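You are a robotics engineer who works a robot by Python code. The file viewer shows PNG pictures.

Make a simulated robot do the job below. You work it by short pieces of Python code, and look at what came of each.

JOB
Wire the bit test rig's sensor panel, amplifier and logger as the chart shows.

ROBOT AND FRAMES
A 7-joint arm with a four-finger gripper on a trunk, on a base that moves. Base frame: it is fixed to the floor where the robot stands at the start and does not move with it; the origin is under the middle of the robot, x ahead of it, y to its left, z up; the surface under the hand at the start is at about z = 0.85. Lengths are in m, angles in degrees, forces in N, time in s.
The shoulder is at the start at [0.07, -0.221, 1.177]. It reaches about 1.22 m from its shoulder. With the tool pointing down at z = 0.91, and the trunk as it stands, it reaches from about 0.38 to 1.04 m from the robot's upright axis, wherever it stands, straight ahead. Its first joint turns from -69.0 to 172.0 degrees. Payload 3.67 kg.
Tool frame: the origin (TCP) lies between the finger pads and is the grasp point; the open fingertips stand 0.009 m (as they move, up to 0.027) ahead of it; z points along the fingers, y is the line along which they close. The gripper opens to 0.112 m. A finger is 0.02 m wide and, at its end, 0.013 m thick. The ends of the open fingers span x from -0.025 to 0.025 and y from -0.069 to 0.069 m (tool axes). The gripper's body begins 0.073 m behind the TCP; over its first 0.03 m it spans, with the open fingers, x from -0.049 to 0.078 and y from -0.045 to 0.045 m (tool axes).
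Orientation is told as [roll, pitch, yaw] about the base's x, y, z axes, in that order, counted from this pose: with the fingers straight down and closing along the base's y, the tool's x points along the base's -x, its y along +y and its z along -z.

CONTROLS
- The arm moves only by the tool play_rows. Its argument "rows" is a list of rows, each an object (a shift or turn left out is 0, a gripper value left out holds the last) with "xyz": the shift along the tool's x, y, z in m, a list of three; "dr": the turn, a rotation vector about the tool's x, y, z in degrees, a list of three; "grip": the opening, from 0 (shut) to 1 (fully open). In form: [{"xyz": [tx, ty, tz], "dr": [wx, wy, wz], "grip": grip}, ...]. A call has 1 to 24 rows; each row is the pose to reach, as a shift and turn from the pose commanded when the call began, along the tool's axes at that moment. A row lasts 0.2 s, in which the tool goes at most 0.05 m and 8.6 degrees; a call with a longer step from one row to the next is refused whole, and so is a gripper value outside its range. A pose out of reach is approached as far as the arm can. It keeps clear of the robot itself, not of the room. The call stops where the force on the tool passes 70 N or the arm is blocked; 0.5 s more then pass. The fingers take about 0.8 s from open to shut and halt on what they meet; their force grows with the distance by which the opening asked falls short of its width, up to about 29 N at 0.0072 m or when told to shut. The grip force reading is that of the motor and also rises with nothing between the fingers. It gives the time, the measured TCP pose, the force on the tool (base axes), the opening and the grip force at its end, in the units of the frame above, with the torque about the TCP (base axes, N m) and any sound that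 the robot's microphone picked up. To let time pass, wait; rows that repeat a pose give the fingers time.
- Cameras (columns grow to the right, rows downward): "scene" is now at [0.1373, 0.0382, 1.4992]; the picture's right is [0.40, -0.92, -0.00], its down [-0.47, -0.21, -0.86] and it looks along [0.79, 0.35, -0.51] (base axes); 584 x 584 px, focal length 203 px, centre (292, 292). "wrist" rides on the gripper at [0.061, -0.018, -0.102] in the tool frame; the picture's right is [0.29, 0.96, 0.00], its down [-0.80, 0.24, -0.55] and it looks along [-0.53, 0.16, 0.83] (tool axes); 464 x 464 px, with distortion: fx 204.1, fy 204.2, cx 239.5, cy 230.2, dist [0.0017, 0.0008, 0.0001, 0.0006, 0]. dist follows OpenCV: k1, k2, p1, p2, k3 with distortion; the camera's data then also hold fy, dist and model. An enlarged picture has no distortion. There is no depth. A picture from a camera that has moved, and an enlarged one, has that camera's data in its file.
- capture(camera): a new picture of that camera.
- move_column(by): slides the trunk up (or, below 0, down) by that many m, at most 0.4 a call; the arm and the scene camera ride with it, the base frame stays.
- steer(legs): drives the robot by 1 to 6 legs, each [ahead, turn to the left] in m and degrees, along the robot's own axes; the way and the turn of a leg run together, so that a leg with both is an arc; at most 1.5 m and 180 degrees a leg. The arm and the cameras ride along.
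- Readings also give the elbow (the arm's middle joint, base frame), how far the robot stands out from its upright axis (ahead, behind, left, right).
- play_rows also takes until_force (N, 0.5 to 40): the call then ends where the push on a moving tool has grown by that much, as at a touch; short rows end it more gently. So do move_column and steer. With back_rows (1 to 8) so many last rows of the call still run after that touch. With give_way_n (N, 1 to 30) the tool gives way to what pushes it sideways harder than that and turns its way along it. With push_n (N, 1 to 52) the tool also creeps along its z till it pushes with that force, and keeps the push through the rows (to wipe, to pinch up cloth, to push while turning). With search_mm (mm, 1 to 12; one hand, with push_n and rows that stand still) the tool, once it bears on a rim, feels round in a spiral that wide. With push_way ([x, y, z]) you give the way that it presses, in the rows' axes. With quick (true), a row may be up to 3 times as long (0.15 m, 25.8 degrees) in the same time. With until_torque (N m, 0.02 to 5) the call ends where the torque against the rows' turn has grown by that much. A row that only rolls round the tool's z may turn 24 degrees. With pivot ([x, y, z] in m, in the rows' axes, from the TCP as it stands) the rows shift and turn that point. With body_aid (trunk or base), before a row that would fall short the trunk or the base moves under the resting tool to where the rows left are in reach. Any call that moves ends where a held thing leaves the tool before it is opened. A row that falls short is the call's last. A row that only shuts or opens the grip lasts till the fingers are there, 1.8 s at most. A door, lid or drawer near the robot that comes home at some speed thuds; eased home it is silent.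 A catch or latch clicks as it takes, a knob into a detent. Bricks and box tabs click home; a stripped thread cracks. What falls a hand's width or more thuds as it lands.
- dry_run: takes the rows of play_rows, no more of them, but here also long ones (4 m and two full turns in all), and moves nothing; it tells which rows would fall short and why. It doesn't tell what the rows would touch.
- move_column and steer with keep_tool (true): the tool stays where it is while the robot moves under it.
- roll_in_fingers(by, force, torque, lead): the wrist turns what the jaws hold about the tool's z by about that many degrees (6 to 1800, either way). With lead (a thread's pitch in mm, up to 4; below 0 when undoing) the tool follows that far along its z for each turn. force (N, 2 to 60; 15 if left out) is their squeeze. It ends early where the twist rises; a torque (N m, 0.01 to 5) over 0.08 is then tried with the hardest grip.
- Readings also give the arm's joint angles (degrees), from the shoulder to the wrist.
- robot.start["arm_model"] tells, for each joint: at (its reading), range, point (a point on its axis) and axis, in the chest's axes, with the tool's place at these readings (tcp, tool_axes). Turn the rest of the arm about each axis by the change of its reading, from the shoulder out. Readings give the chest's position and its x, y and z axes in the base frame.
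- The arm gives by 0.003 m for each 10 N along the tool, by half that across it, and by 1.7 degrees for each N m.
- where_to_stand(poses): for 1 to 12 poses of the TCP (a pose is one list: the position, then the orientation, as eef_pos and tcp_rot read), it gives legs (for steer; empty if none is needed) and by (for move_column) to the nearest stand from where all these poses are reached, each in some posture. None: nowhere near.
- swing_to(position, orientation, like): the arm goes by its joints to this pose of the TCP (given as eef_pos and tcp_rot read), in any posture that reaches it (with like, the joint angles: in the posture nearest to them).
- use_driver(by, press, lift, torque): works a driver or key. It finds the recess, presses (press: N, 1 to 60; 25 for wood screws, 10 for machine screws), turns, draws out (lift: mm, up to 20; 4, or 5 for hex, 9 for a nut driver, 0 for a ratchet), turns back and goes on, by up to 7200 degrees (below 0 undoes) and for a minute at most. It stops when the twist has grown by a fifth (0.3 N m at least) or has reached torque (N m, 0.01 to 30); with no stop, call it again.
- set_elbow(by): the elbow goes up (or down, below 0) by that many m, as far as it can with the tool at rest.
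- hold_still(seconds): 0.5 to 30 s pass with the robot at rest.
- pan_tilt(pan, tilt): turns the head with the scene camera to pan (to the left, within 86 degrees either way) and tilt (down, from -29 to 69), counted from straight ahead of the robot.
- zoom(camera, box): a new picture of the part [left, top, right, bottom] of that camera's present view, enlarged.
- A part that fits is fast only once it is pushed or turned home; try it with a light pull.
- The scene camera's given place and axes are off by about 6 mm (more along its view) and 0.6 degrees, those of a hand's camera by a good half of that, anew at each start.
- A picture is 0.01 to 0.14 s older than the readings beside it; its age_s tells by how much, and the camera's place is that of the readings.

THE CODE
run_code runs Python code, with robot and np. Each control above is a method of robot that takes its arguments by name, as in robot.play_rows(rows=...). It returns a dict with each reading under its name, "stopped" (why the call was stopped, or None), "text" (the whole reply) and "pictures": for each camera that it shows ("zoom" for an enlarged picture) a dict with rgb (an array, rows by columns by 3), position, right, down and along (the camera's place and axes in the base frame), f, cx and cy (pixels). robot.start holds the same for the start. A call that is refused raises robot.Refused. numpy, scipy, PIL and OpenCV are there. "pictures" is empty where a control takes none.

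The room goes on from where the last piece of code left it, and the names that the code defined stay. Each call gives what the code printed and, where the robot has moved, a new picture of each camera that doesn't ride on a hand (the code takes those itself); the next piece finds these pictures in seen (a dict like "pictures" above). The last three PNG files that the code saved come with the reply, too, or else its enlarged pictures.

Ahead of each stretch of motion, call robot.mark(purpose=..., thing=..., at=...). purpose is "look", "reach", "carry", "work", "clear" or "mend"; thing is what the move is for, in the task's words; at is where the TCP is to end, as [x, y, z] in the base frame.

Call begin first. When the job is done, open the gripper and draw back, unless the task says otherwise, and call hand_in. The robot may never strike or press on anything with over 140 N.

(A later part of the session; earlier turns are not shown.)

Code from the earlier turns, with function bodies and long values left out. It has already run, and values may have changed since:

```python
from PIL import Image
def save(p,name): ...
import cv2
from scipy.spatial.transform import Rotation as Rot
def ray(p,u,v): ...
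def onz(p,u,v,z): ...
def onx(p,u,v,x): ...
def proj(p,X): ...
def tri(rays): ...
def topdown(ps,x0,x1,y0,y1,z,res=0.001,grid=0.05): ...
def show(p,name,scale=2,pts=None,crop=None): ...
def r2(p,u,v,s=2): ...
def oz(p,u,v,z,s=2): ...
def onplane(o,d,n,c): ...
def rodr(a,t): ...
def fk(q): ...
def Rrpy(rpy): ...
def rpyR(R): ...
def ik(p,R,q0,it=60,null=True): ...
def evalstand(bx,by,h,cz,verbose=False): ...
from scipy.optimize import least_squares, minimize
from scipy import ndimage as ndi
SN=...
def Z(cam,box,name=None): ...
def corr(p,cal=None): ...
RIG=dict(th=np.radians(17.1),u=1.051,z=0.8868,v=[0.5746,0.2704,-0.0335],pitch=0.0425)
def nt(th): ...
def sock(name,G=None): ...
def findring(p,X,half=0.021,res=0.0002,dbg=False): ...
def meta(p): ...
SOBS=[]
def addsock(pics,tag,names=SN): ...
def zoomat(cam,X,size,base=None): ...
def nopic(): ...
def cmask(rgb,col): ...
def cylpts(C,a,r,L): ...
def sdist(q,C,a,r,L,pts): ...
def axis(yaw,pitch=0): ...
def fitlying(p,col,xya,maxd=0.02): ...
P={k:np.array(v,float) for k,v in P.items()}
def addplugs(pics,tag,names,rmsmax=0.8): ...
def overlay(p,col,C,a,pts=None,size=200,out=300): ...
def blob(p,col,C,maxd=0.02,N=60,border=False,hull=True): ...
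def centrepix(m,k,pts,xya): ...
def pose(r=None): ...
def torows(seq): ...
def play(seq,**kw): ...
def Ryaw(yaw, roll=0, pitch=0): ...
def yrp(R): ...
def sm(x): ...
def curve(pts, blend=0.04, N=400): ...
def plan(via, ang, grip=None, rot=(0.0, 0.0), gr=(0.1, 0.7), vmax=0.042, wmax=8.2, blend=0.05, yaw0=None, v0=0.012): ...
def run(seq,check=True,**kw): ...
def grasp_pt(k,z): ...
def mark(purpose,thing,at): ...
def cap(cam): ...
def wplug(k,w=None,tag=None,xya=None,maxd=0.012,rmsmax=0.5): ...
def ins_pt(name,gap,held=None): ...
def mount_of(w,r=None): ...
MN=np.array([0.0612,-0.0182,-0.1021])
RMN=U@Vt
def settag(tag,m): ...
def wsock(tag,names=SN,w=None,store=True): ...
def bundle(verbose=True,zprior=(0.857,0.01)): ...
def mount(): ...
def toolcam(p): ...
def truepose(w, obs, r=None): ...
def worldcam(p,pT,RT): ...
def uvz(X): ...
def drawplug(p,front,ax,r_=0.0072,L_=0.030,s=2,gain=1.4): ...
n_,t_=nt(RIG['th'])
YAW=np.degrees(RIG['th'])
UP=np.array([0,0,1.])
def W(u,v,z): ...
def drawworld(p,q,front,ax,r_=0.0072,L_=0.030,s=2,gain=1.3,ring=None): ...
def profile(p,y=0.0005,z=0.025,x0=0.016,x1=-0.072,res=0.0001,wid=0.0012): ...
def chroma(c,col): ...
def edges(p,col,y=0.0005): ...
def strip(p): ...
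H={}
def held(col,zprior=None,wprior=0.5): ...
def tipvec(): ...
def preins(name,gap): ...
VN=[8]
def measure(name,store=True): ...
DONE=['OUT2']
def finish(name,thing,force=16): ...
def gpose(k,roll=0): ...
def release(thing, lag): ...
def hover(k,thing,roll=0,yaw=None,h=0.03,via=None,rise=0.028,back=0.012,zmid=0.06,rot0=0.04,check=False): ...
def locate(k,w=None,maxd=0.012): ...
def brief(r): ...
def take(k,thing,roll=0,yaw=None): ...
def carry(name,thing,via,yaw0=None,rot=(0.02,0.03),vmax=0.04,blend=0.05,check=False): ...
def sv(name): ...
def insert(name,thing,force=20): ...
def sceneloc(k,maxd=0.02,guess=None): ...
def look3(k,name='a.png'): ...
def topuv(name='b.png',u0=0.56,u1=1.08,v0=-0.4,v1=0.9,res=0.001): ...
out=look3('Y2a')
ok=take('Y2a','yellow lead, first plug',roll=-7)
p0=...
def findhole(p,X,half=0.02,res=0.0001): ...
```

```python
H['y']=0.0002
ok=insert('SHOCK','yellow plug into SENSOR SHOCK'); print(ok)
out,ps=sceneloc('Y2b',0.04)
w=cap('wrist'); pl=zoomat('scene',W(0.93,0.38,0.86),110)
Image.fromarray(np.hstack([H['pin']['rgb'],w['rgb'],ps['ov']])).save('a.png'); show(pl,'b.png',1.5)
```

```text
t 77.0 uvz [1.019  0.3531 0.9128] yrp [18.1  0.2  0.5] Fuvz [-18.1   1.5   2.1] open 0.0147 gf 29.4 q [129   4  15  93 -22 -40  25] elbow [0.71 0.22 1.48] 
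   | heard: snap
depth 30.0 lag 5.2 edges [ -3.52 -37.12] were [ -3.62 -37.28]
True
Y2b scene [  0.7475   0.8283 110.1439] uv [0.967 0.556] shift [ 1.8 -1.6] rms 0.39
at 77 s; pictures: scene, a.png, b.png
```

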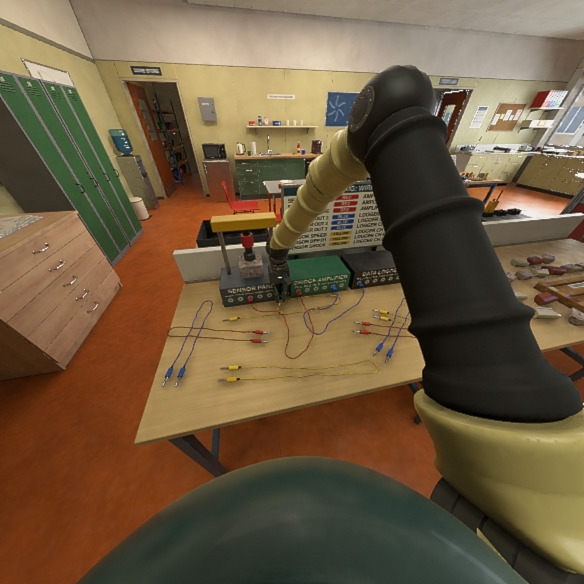

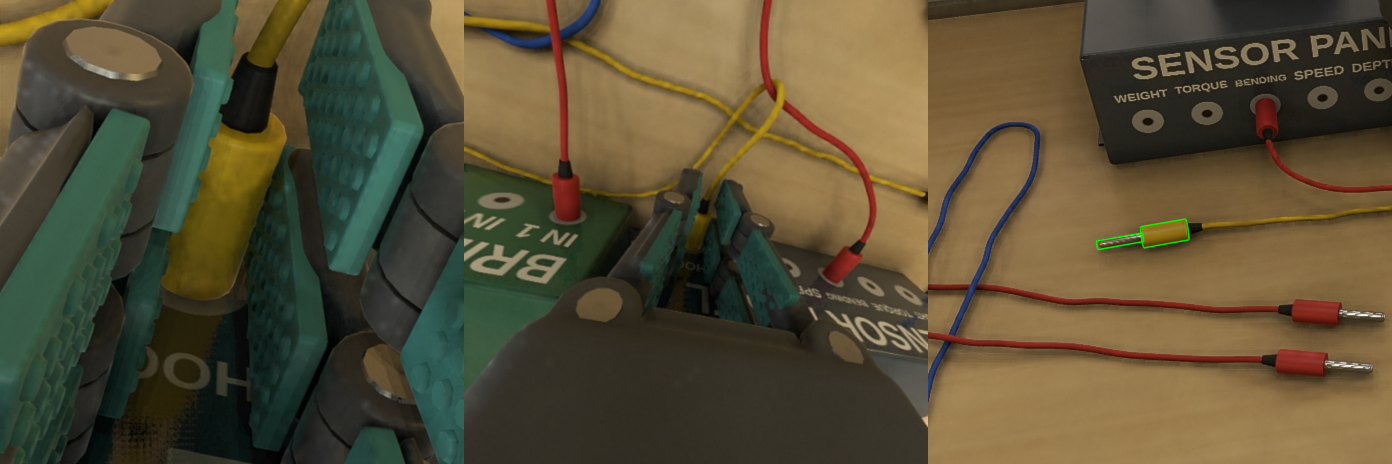

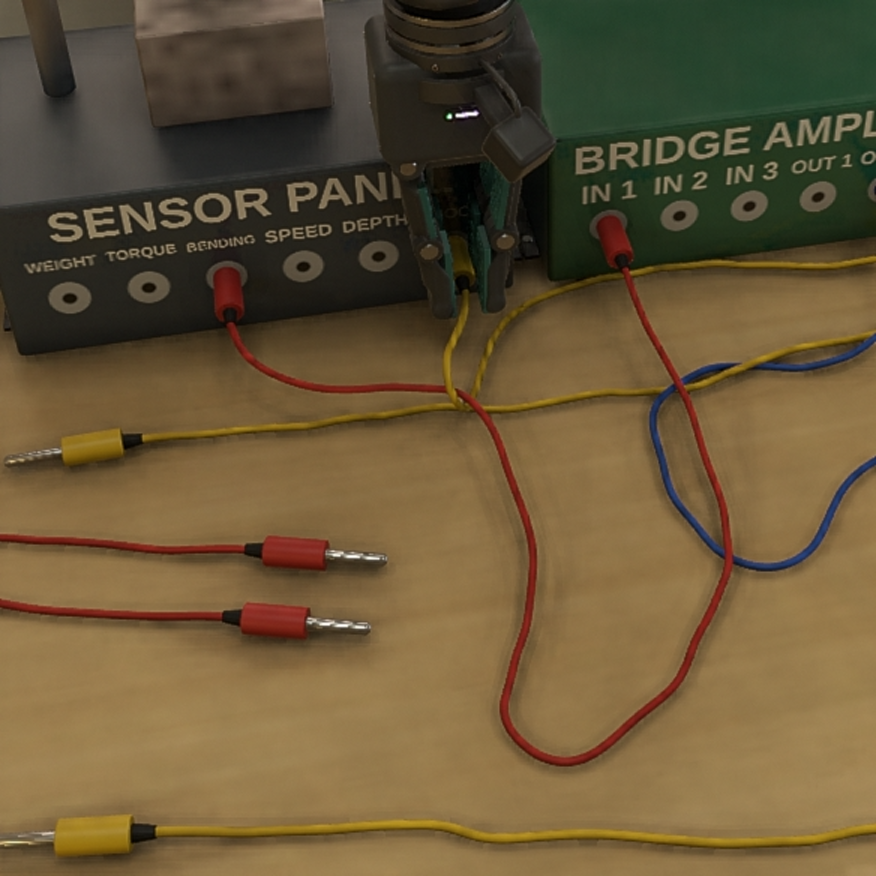

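```python
P['Y2b']=out
release('yellow plug in SENSOR SHOCK',H['lag'])
p0,Rt=pose(); g,R=gpose('Y2b')
r=hover('Y2b','yellow lead, second plug',via=[p0+UP*0.042-n_*0.025,g+UP*0.075-t_*0.03])
out=look3('Y2b')
```

```text
t 77.8 uvz [1.0212 0.3525 0.9134] yrp [18.2  0.1  0. ] Fuvz [ 0.6  0.4 -0.7] open 0.0267 gf 0.0 q [130   4  15  93 -22 -40  25] elbow [0.71 0.23 1.48] 
15 rows
t 81.3 uvz [0.9667 0.5417 0.9078] yrp [110.1   0.    0.2] Fuvz [ 0.  -0.9  0.6] open 0.0267 gf 0.1 q [123   3  37  93 -46 -47 -35] elbow [0.74 0.25 1.44] 
Y2b [  0.7491   0.8276 109.8076] shift mm [ 1.6 -0.7] dyaw -0.3 median res 0.17
at 81 s; pictures: scene, a.png
```

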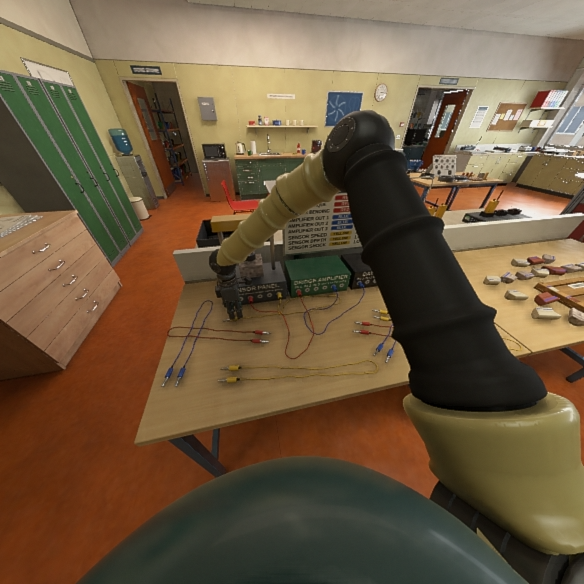

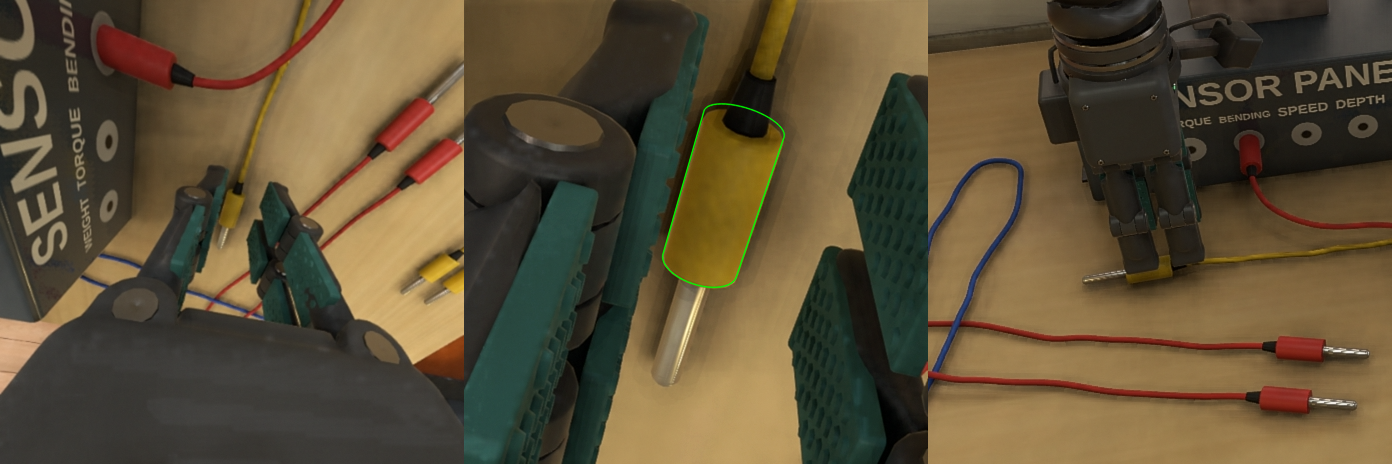

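```python
P['Y2b']=out
ok=take('Y2b','yellow lead, second plug'); print(ok)
if ok:
    p0,Rt=pose(); mark('carry','yellow lead to LOGGER CH 2',preins('CH2',-0.03))
    seq=plan([p0+UP*0.06-n_*0.02,W(0.88,0.42,0.965),W(0.88,0.13,0.965)],[YAW],rot=(0.03,0.12),vmax=0.035); print(len(seq))
    r=run(seq,check=False); held('Y')
    pl=zoomat('scene',W(0.92,0.27,0.86),150); show(pl,'a.png',1.6)
```

```text
t 82.2 uvz [0.9709 0.5387 0.8795] yrp [110.    0.    0.1] Fuvz [-0.4 -0.6 -0.4] open 0.0267 gf 0.0 q [121   2  36  92 -47 -45 -35] elbow [0.75 0.26 1.42] 
before closing [ -5.9 -39.6]
t 82.8 uvz [0.9694 0.5374 0.879 ] yrp [109.4   0.    0.1] Fuvz [0.4 0.3 0.2] open 0.0144 gf 28.6 q [121   2  36  92 -47 -45 -35] elbow [0.75 0.25 1.42] 
held: edges [ -6.4 -40.3] z picture 24.2 prior 24.2 -> z 24.2 front -34.1
True
18
t 86.9 uvz [0.8832 0.1304 0.9641] yrp [18.3  0.3  0.2] Fuvz [ 1.   0.6 -0.5] open 0.0152 gf 28.5 q [146  20   0 114 -29 -34  14] elbow [0.59 0.07 1.56] 
held: edges [ -6.38 -40.31] z picture 24.1 prior 24.2 -> z 24.2 front -34.1
at 87 s; pictures: scene, a.png
```

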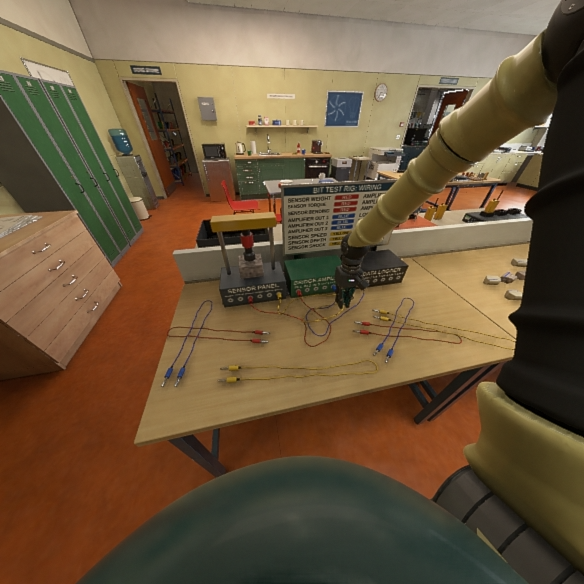

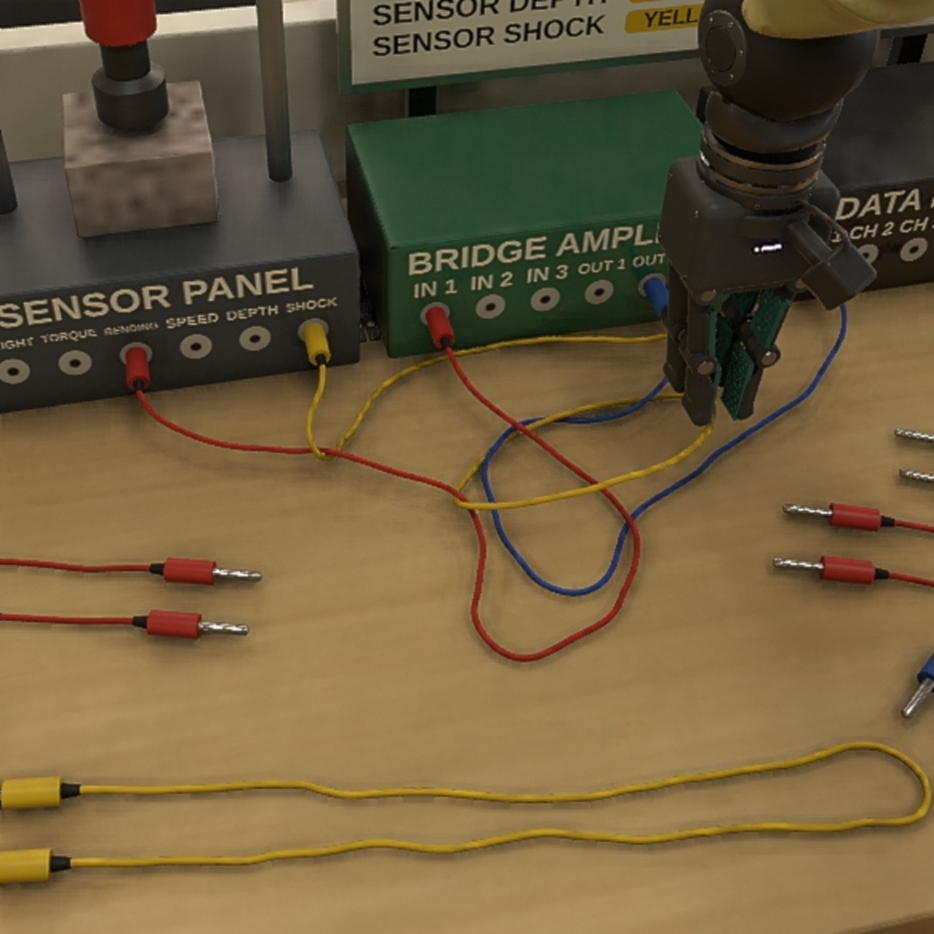

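```python
v=sv('CH2')
e=carry('CH2','yellow lead to LOGGER CH 2',[W(0.90,v+0.02,0.955),W(0.945,v,0.916)],rot=(0.0,0.02),vmax=0.03)
pl=zoomat('scene',W(0.92,0.17,0.86),160); show(pl,'b.png',1.6)
```

```text
11 rows
t 90.6 uvz [ 0.9747 -0.08    0.9117] yrp [18.3  0.1 -0.1] Fuvz [-0.1 -0.7  0. ] open 0.0152 gf 28.9 q [136  34  -3  90 -33 -44  -2] elbow [ 0.62 -0.05  1.46] 
held: edges [ -6.4  -40.38] z picture 24.0 prior 24.2 -> z 24.1 front -34.1
IN3 ring r11.1 dv1.1 dz-0.0 | OUT1 ring r11.1 dv1.2 dz0.0 | CH2 hole r3.7 dv1.3 dz-0.3 | CH4 ring r11.1 dv1.0 dz0.1 | CH5 ring r11.1 dv1.0 dz0.1
true-reading [-1.9 -0.8  1.5] yaw,roll,pitch [18.21  0.02 -0.16] tip to hole u,v,z [12.7  1.1 -0.7] target seen True
at 91 s; pictures: scene, a.png, b.png
```

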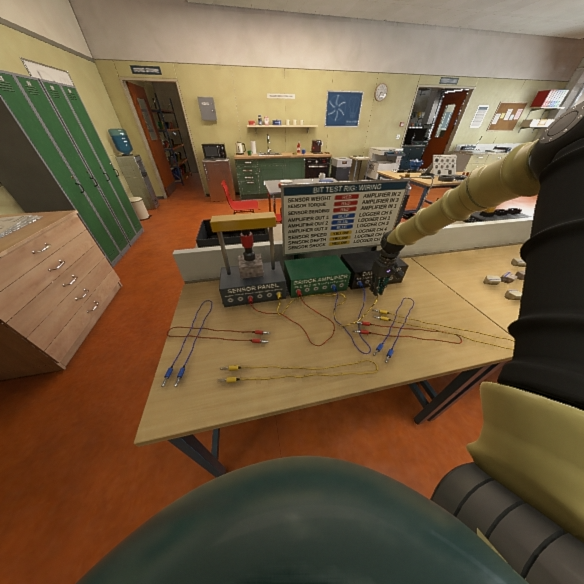

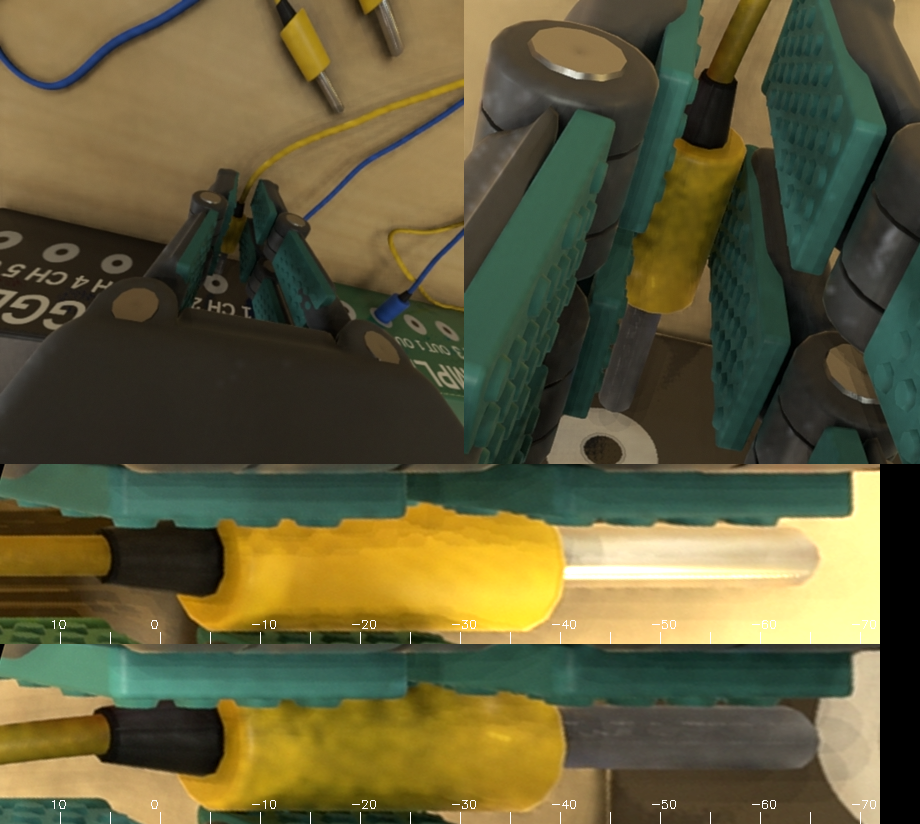

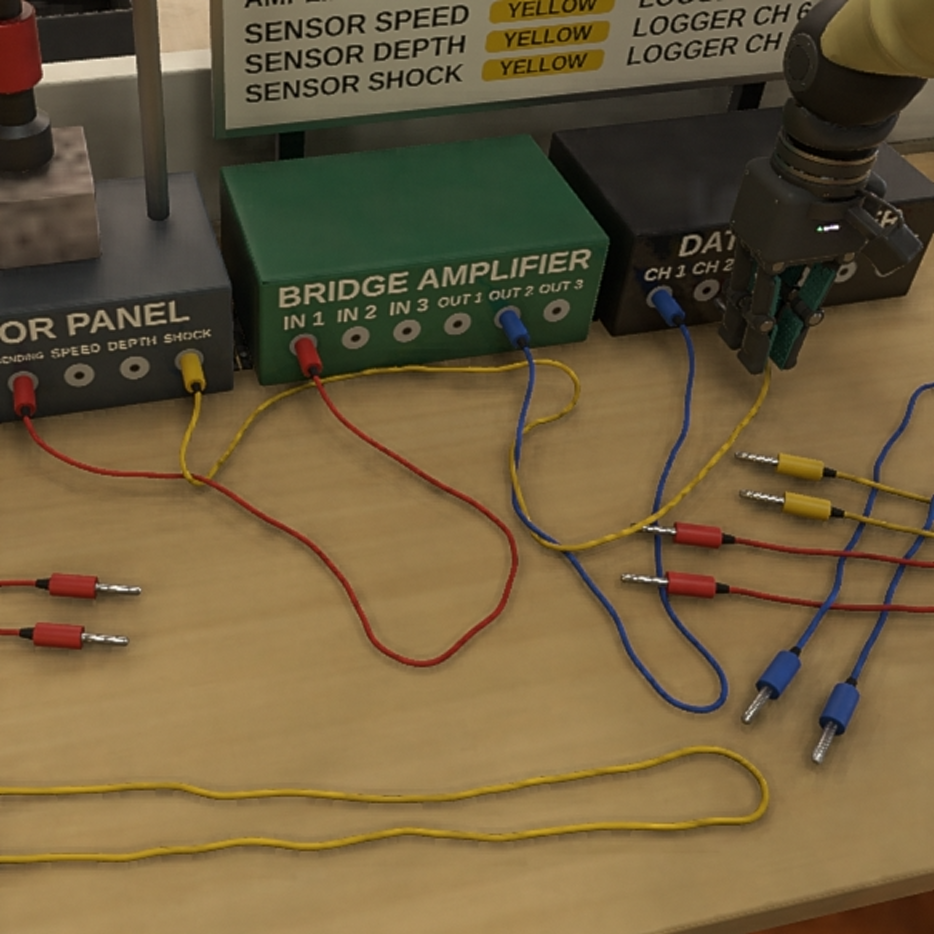

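```python
ok=insert('CH2','yellow plug into LOGGER CH 2'); print(ok)
o1,ps=sceneloc('Y3a',0.02); o2,ps2=sceneloc('Y3b',0.02)
Image.fromarray(np.hstack([H['pin']['rgb'],ps['ov'],cap('wrist')['rgb']])).save('a.png')
topuv(v0=-0.6,v1=0.5)
```

```text
t 93.3 uvz [ 1.0185 -0.0787  0.9133] yrp [17.7  0.1  0.5] Fuvz [-18.1   3.7   1.6] open 0.0143 gf 28.5 q [131  33   1  83 -30 -48  -3] elbow [ 0.65 -0.04  1.43] 
   | heard: snap
depth 31.1 lag 4.1 edges [ -6.38 -40.17] were [ -6.4  -40.38]
True
Y3a scene [ 0.8529  0.2058 80.6876] uv [ 0.875 -0.068] shift [ 0.4 -0.4] rms 0.96
Y3b scene [ 0.8139  0.2101 78.7938] uv [ 0.839 -0.052] shift [ 0.5 -0.6] rms 0.91
at 93 s; pictures: scene, a.png, b.png
```

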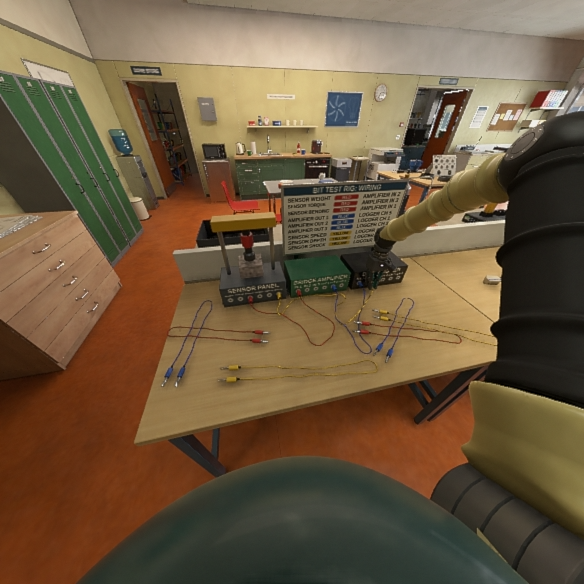

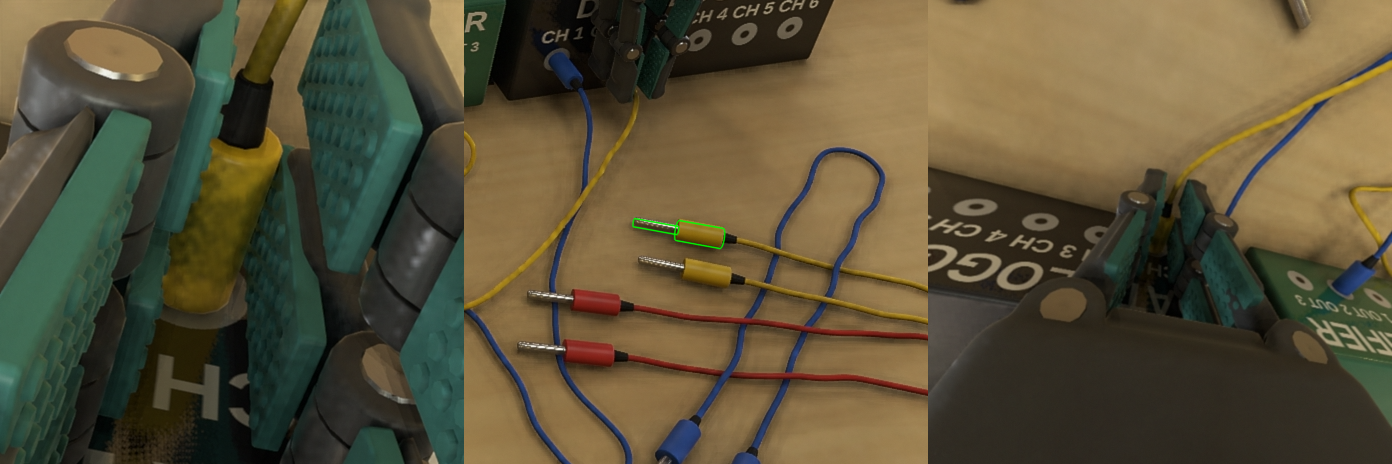

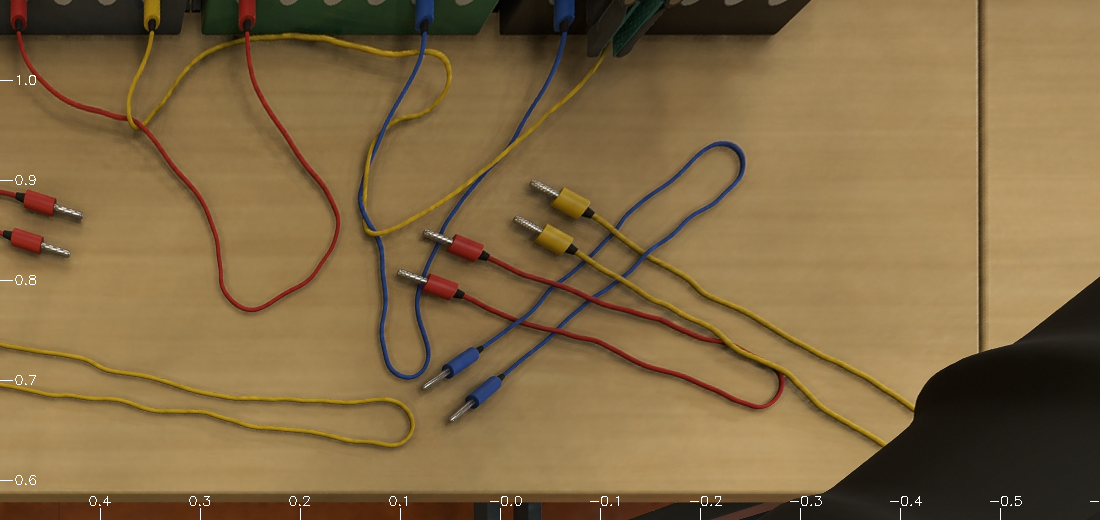

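```python
P['Y3a']=o1; P['Y3b']=o2
release('yellow plug in LOGGER CH 2',H['lag'])
p0,Rt=pose(); g,R=gpose('Y3b')
r=hover('Y3b','second yellow lead, first plug',via=[p0+UP*0.04-n_*0.02,g+UP*0.065+n_*0.04])
out=look3('Y3b')
```

```text
t 94.4 uvz [ 1.0184 -0.0804  0.9124] yrp [17.8 -0.1 -0.2] Fuvz [ 0.3 -0.4 -0.6] open 0.0274 gf 0.1 q [131  33   0  83 -30 -47  -3] elbow [ 0.65 -0.04  1.44] 
11 rows
t 97.1 uvz [ 0.8313 -0.0636  0.9088] yrp [78.7  0.4 -0.2] Fuvz [0.1 0.6 0.3] open 0.0274 gf 0.0 q [151  46  -7 112 -57 -42 -44] elbow [ 0.5  -0.13  1.47] 
Y3b [ 0.8159  0.2098 77.8868] shift mm [ 2.  -0.3] dyaw -0.9 median res 0.24
at 97 s; pictures: scene, a.png
```

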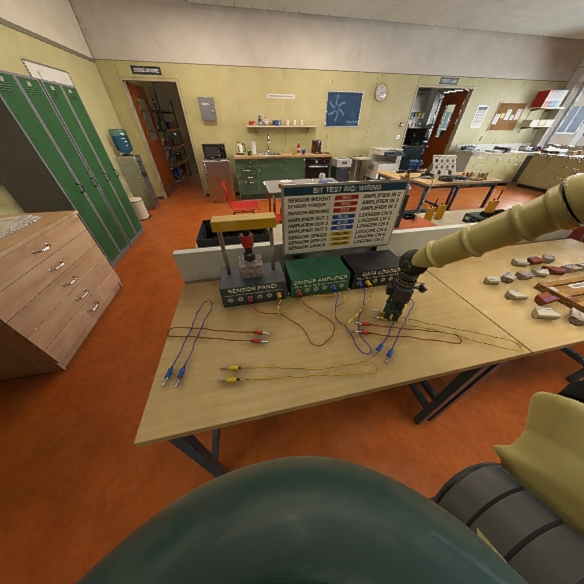

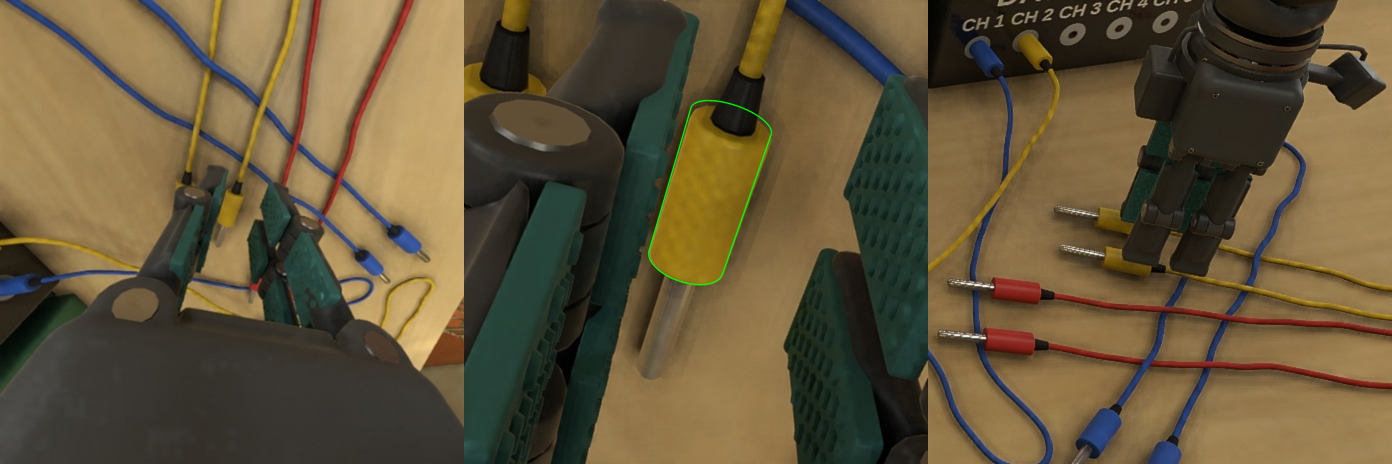

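```python
P['Y3b']=out; ZIN=0.0238
ok=take('Y3b','second yellow lead, first plug'); print(ok); ZIN=0.0226
if ok:
    p0,Rt=pose(); v=sv('CH4')
    e=carry('CH4','yellow lead to LOGGER CH 4',[p0+UP*0.05,W(0.92,v,0.925)],rot=(0.025,0.025),vmax=0.035)
```

```text
t 98.2 uvz [ 0.8329 -0.0687  0.8811] yrp [78.3 -0.2  0.2] Fuvz [-0.1 -0.2  0.5] open 0.0274 gf 0.0 q [148  46  -7 111 -59 -40 -42] elbow [ 0.52 -0.13  1.46] 
before closing [ -5.36 -38.47]
t 98.7 uvz [ 0.833  -0.0693  0.8807] yrp [78.2 -0.1  0. ] Fuvz [-0.9 -0.3  0.6] open 0.0145 gf 28.8 q [148  46  -7 111 -59 -40 -42] elbow [ 0.52 -0.13  1.46] 
held: edges [ -5.79 -39.15] z picture 26.0 prior 25.9 -> z 25.9 front -34.3
True
11 rows
t 101.4 uvz [ 0.9754 -0.1641  0.9156] yrp [17.7 -0.3  0.1] Fuvz [-0.2  0.9 -0.8] open 0.0149 gf 29.3 q [135  39  -4  83 -33 -48  -8] elbow [ 0.61 -0.08  1.43] 
held: edges [ -5.78 -39.13] z picture 26.0 prior 25.9 -> z 25.9 front -34.3
OUT3 ring r11.2 dv2.2 dz-1.1 | CH4 ring r10.8 dv2.3 dz-1.0 | CH6 ring r11.1 dv1.7 dz-1.4
true-reading [-2.1 -0.7 -1.1] yaw,roll,pitch [17.8  -0.24  0.25] tip to hole u,v,z [12.2  1.6  0.2] target seen True
at 101 s; pictures: scene, a.png
```

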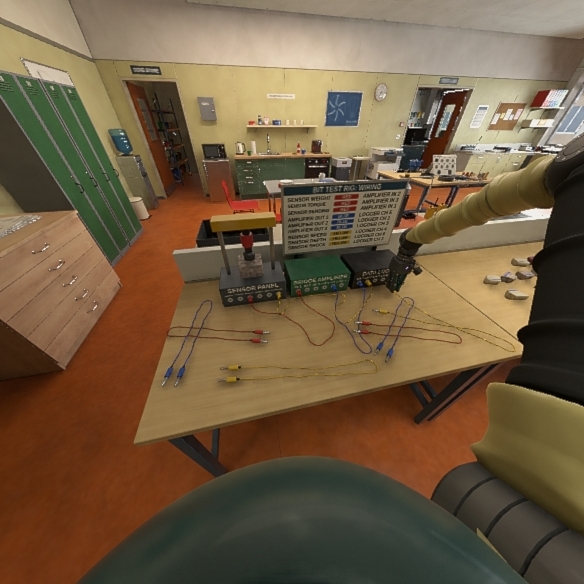

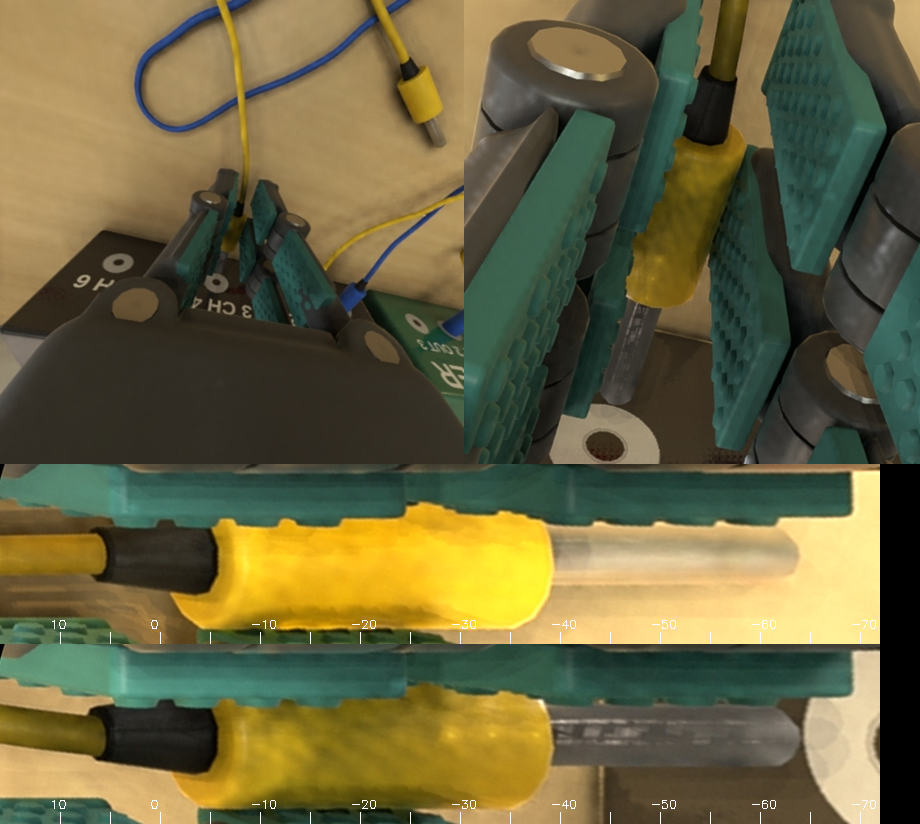

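```python
_findring=findring
def findring(p,X,**k):
    f=_findring(p,X,**k)
    return f if f is not None and 0.01098<f[1]<0.0116 else None
SOBS[:]=[o for o in SOBS if o[0]!='w%d'%VN[0]]
e=measure('CH4')
ok=insert('CH4','yellow plug into LOGGER CH 4'); print(ok)
o1,ps=sceneloc('Y3a',0.03)
Image.fromarray(np.hstack([H['pin']['rgb'],ps['ov'],cap('wrist')['rgb']])).save('a.png')
```

```text
OUT3 ring r11.2 dv2.2 dz-1.1 | CH4 hole r3.8 dv1.9 dz-1.6 | CH6 ring r11.1 dv1.7 dz-1.4
true-reading [-2.3 -0.4 -0.9] yaw,roll,pitch [17.75 -0.32  0.24] tip to hole u,v,z [12.2  1.3 -0. ] target seen True
t 104.0 uvz [ 1.017  -0.1622  0.9137] yrp [18.   0.1  0.5] Fuvz [-14.5  -2.1   1.9] open 0.0144 gf 29.4 q [129  39   1  75 -32 -52  -9] elbow [ 0.63 -0.08  1.41] 
   | heard: snap
depth 29.5 lag 5.7 edges [ -5.62 -38.96] were [ -5.78 -39.13]
True
Y3a scene [ 0.8549  0.2053 82.5504] uv [ 0.876 -0.069] shift [ 2.1 -0.5] rms 0.42
at 104 s; pictures: scene, a.png
```

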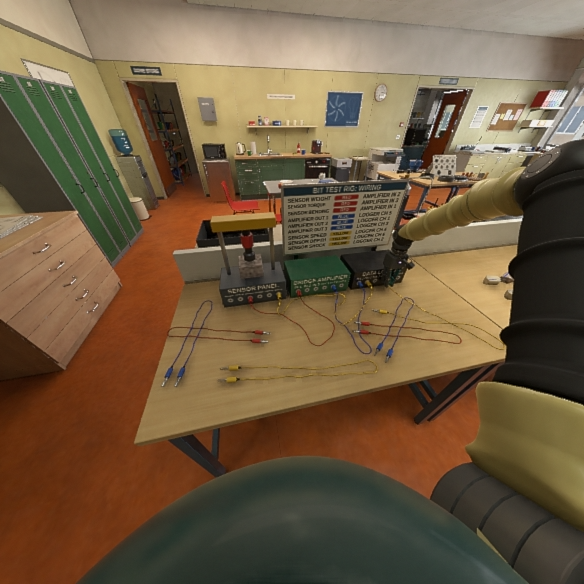

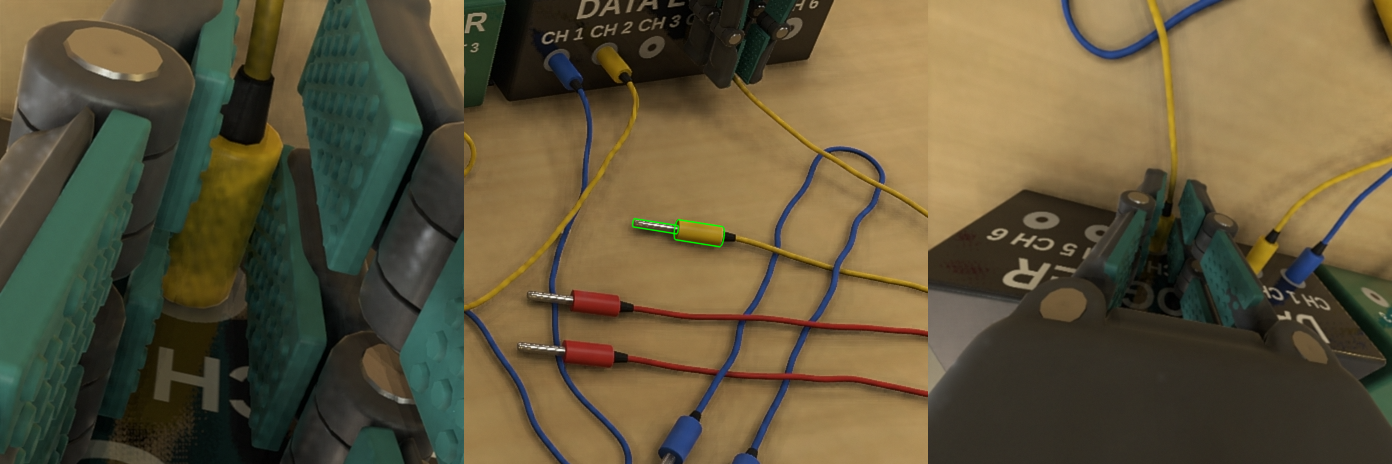

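```python
P['Y3a']=o1
release('yellow plug in LOGGER CH 4',min(H['lag'],0.005))
p0,Rt=pose(); g,R=gpose('Y3a')
r=hover('Y3a','second yellow lead, second plug',via=[p0+UP*0.04-n_*0.02,g+UP*0.065+n_*0.03-t_*0.015])
out=look3('Y3a')
```

```text
t 105.2 uvz [ 1.0182 -0.1619  0.9134] yrp [18.1 -0.   0.1] Fuvz [1.  0.1 0.1] open 0.0276 gf 0.0 q [130  39   1  76 -32 -52  -9] elbow [ 0.63 -0.08  1.41] 
11 rows
t 107.9 uvz [ 0.8677 -0.0839  0.9092] yrp [82.3 -0.4 -0.2] Fuvz [0.6 0.9 0.1] open 0.0276 gf 0.0 q [148  48  -3 106 -57 -46 -50] elbow [ 0.51 -0.14  1.45] 
Y3a [ 0.8562  0.2045 83.8925] shift mm [ 1.3 -0.8] dyaw 1.3 median res 0.27
at 108 s; pictures: scene, a.png
```

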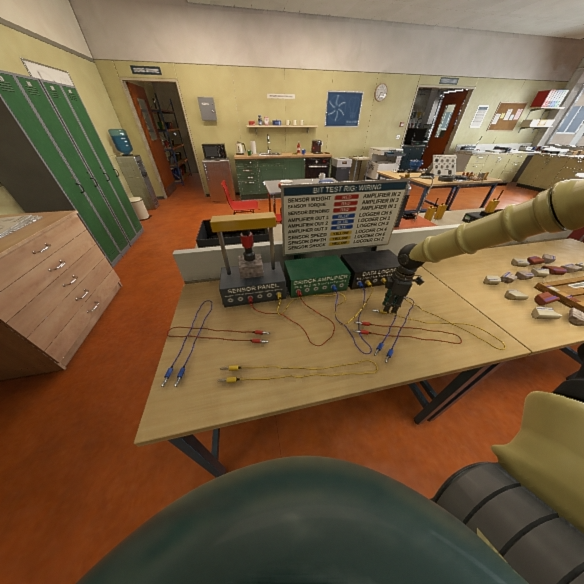

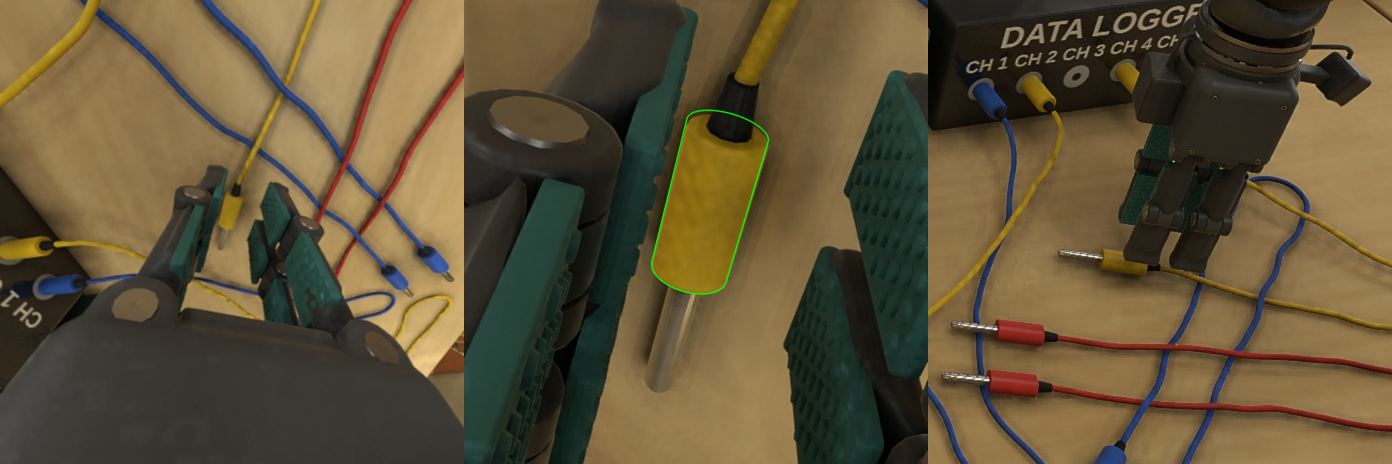

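```python
P['Y3a']=out; XF=-0.0305
ok=take('Y3a','second yellow lead, second plug'); print(ok)
if ok:
    p0,Rt=pose(); v=sv('SPEED')
    e=carry('SPEED','yellow lead to SENSOR SPEED',[p0+UP*0.06+t_*0.01,W(0.92,0.15,0.955),W(0.945,v-0.03,0.955),W(0.955,v,0.917)],vmax=0.035,blend=0.04)
    topuv(v0=-0.5,v1=0.8)
```

```text
t 108.9 uvz [ 0.8727 -0.0847  0.8792] yrp [84.   0.3 -0.1] Fuvz [ 0.4 -0.7 -0.7] open 0.0276 gf 0.1 q [144  48  -2 104 -58 -44 -51] elbow [ 0.53 -0.14  1.44] 
before closing [ -4.38 -38.39]
t 109.5 uvz [ 0.8729 -0.0853  0.8793] yrp [84.   0.3 -0.2] Fuvz [-0.6  0.1 -0.2] open 0.0144 gf 29.0 q [144  48  -2 104 -57 -44 -51] elbow [ 0.53 -0.14  1.44] 
held: edges [ -5.16 -39.11] z picture 24.1 prior 24.2 -> z 24.2 front -32.9
True
20 rows
t 114.7 uvz [0.9768 0.4374 0.9089] yrp [18.2 -0.1  0.1] Fuvz [ 0.3  0.1 -0.5] open 0.0144 gf 28.8 q [132  -3  18  97 -19 -37  30] elbow [0.7  0.29 1.5 ] 
held: edges [ -5.18 -39.17] z picture 23.9 prior 24.2 -> z 24.1 front -32.9
SPEED hole r3.8 dv-0.7 dz-2.4
true-reading [-0.4 -0.1  0.9] yaw,roll,pitch [18.07 -0.24 -0.01] tip to hole u,v,z [10.2 -0.1  2.8] target seen True
at 115 s; pictures: scene, a.png, b.png
```

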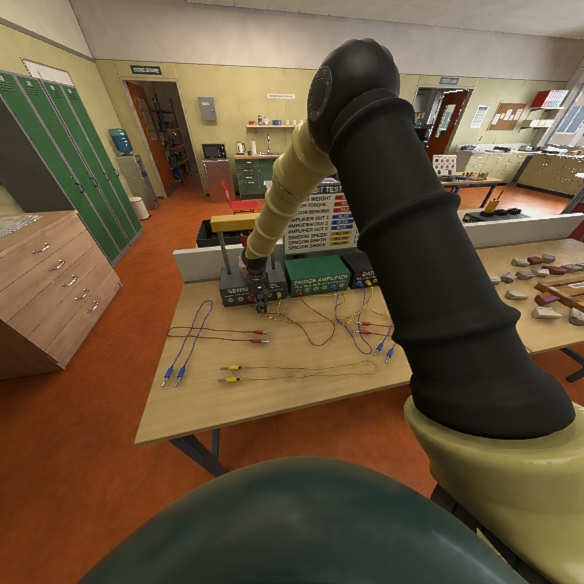

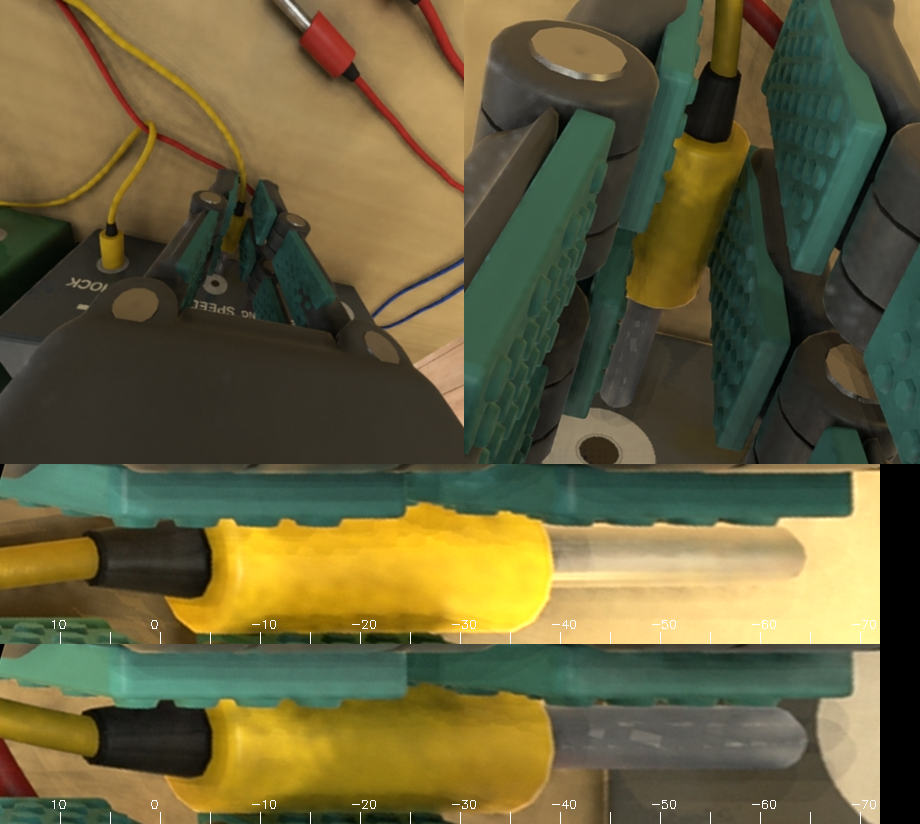

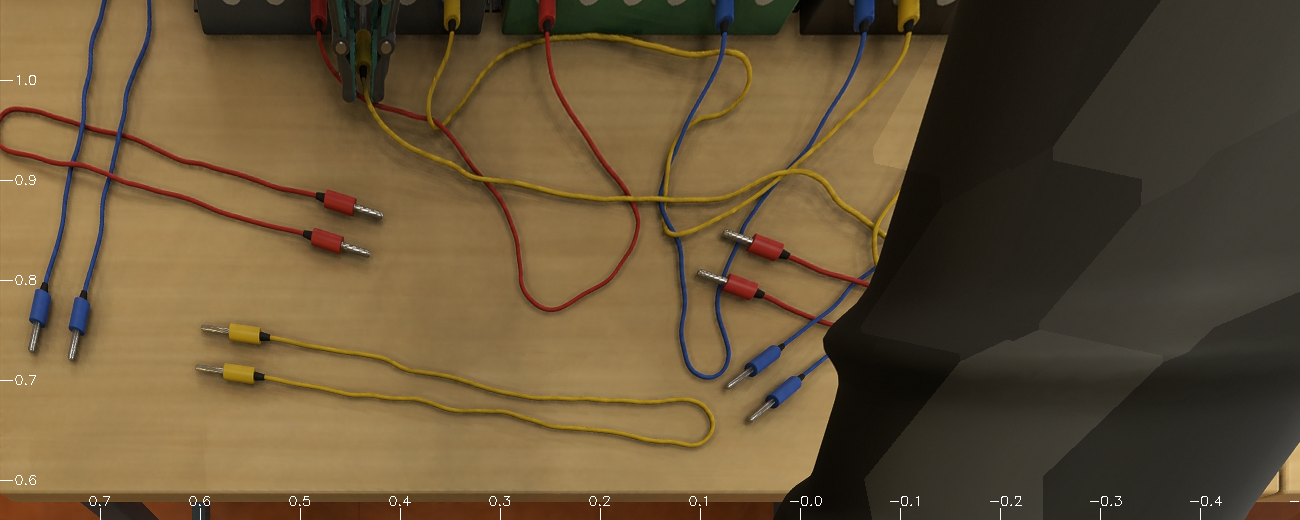

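```python
COL=dict(WEIGHT='R',TORQUE='R',BENDING='R',IN1='R',IN2='R',IN3='R',OUT1='B',OUT2='B',OUT3='B',CH1='B',CH3='B',CH5='B',SPEED='Y',DEPTH='Y',SHOCK='Y',CH2='Y',CH4='Y',CH6='Y')
def seated_obs(w):
    out=[];txt=[]
    for nme in DONE:
        C=sock(nme)-n_*0.015; q=corr(w); zc=(C-q['position'])@q['along']
        if zc<0.03 or np.linalg.norm(C-q['position'])>0.3: continue
        c=proj(q,C)
        if not(15<c[0]<450 and 15<c[1]<330): continue
        p=zoomat('wrist',C,max(78,0.06*204/zc),w); b=blob(p,COL[nme],C,0.006,N=100)
        if b is None: continue
        q=corr(p); e=proj(q,np.array([C-n_*0.015,C+n_*0.015])); s_=(b[0]-e[0])@(e[1]-e[0])/((e[1]-e[0])@(e[1]-e[0])); pts=b[0][s_>0.1]
        s=least_squares(lambda x: sdist(q,C+(t_*x[0]+UP*x[1])/1000,n_,0.0073,0.030,pts),[0,0],loss='soft_l1',f_scale=0.25)
        if np.percentile(np.abs(s.fun),85)<0.45:
            out.append((meta(p),C,proj(q,C+(t_*s.x[0]+UP*s.x[1])/1000))); txt.append('%s plug dv%.1f dz%.1f'%(nme,*s.x))
    print(' | '.join(txt)); return out
def truepose(w,obs,r=None,extra=()):
    p0,Rt=pose(r); mm=mount_of(w,r); pm=p0+Rt@(mm[0]-MN)*0.45
    Rg=np.stack([w['right'],w['down'],w['along']],1); U,_,Vt=np.linalg.svd(Rg@RMN.T); Rm=U@Vt
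    m,Rc=mount(); L_=[(me,sock(nme),uv,0.00015) for tag,me,nme,uv in obs]+[(me,X,uv,0.0004) for me,X,uv in extra]
    def res(x):
        R=Rot.from_rotvec(x[3:]).as_matrix()@Rm; pp=pm+x[:3]; e=[]
        for me,X,uv,sd in L_:
            Xc=Rc.T@(R.T@(X-pp)-m); xy=np.array([(uv[0]-me['cx']+.5)/me['f'],(uv[1]-me['cy']+.5)/me['f']]); e+=list((Xc[:2]-xy*Xc[2])/sd)
        return np.r_[e,x[:3]/0.0007,x[3:]/np.radians(0.1)]
    s=least_squares(res,np.zeros(6),x_scale=0.001,loss='soft_l1',f_scale=2)
    return pm+s.x[:3],Rot.from_rotvec(s.x[3:]).as_matrix()@Rm
def measure(name,store=True):
    VN[0]+=1; tag='w%d'%VN[0]; w=cap('wrist'); obs=wsock(tag,[s for s in SN if s not in DONE],w,store); settag(tag,mount_of(w))
    pT,RT=truepose(w,obs,extra=seated_obs(w)); e=uvz(sock(name)-(pT+RT@tipvec()))*1000
    print('true-reading uvz',np.round(uvz(pT-pose()[0])*1000,1),'yaw,roll,pitch',np.round(yrp(RT),2),'tip to hole u,v,z',np.round(e,1),'target seen',name in [o[2] for o in obs])
    H.update(pT=pT,RT=RT,w=w); return e
e=measure('SPEED',store=False)
if abs(e[1])<3 and 1<e[2]<4:
    ok=insert('SPEED','yellow plug into SENSOR SPEED'); print(ok)
    o1,ps=sceneloc('R1a',0.03); o2,ps2=sceneloc('R1b',0.03)
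    Image.fromarray(np.hstack([H['pin']['rgb'],ps['ov'],cap('wrist')['rgb']])).save('a.png')
```

```text
SPEED hole r3.8 dv-0.7 dz-2.4
SHOCK plug dv-1.8 dz-2.0
true-reading uvz [-0.5  0.   0.9] yaw,roll,pitch [18.05 -0.22 -0.01] tip to hole u,v,z [10.2 -0.1  2.8] target seen True
t 117.4 uvz [1.0181 0.437  0.9119] yrp [18.3 -0.2  0.4] Fuvz [-14.1  -0.6   1.5] open 0.0144 gf 29.3 q [128  -3  18  90 -18 -41  28] elbow [0.72 0.29 1.48] 
   | heard: snap
depth 31.0 lag 4.2 edges [ -5.18 -38.99] were [ -5.18 -39.17]
True
R1a scene [  0.6914   0.7091 -89.2032] uv [0.877 0.46 ] shift [1.4 0.1] rms 0.36
R1b scene [  0.6515   0.7094 -88.9662] uv [0.839 0.473] shift [1.2 0.2] rms 0.32
at 117 s; pictures: scene, a.png
```

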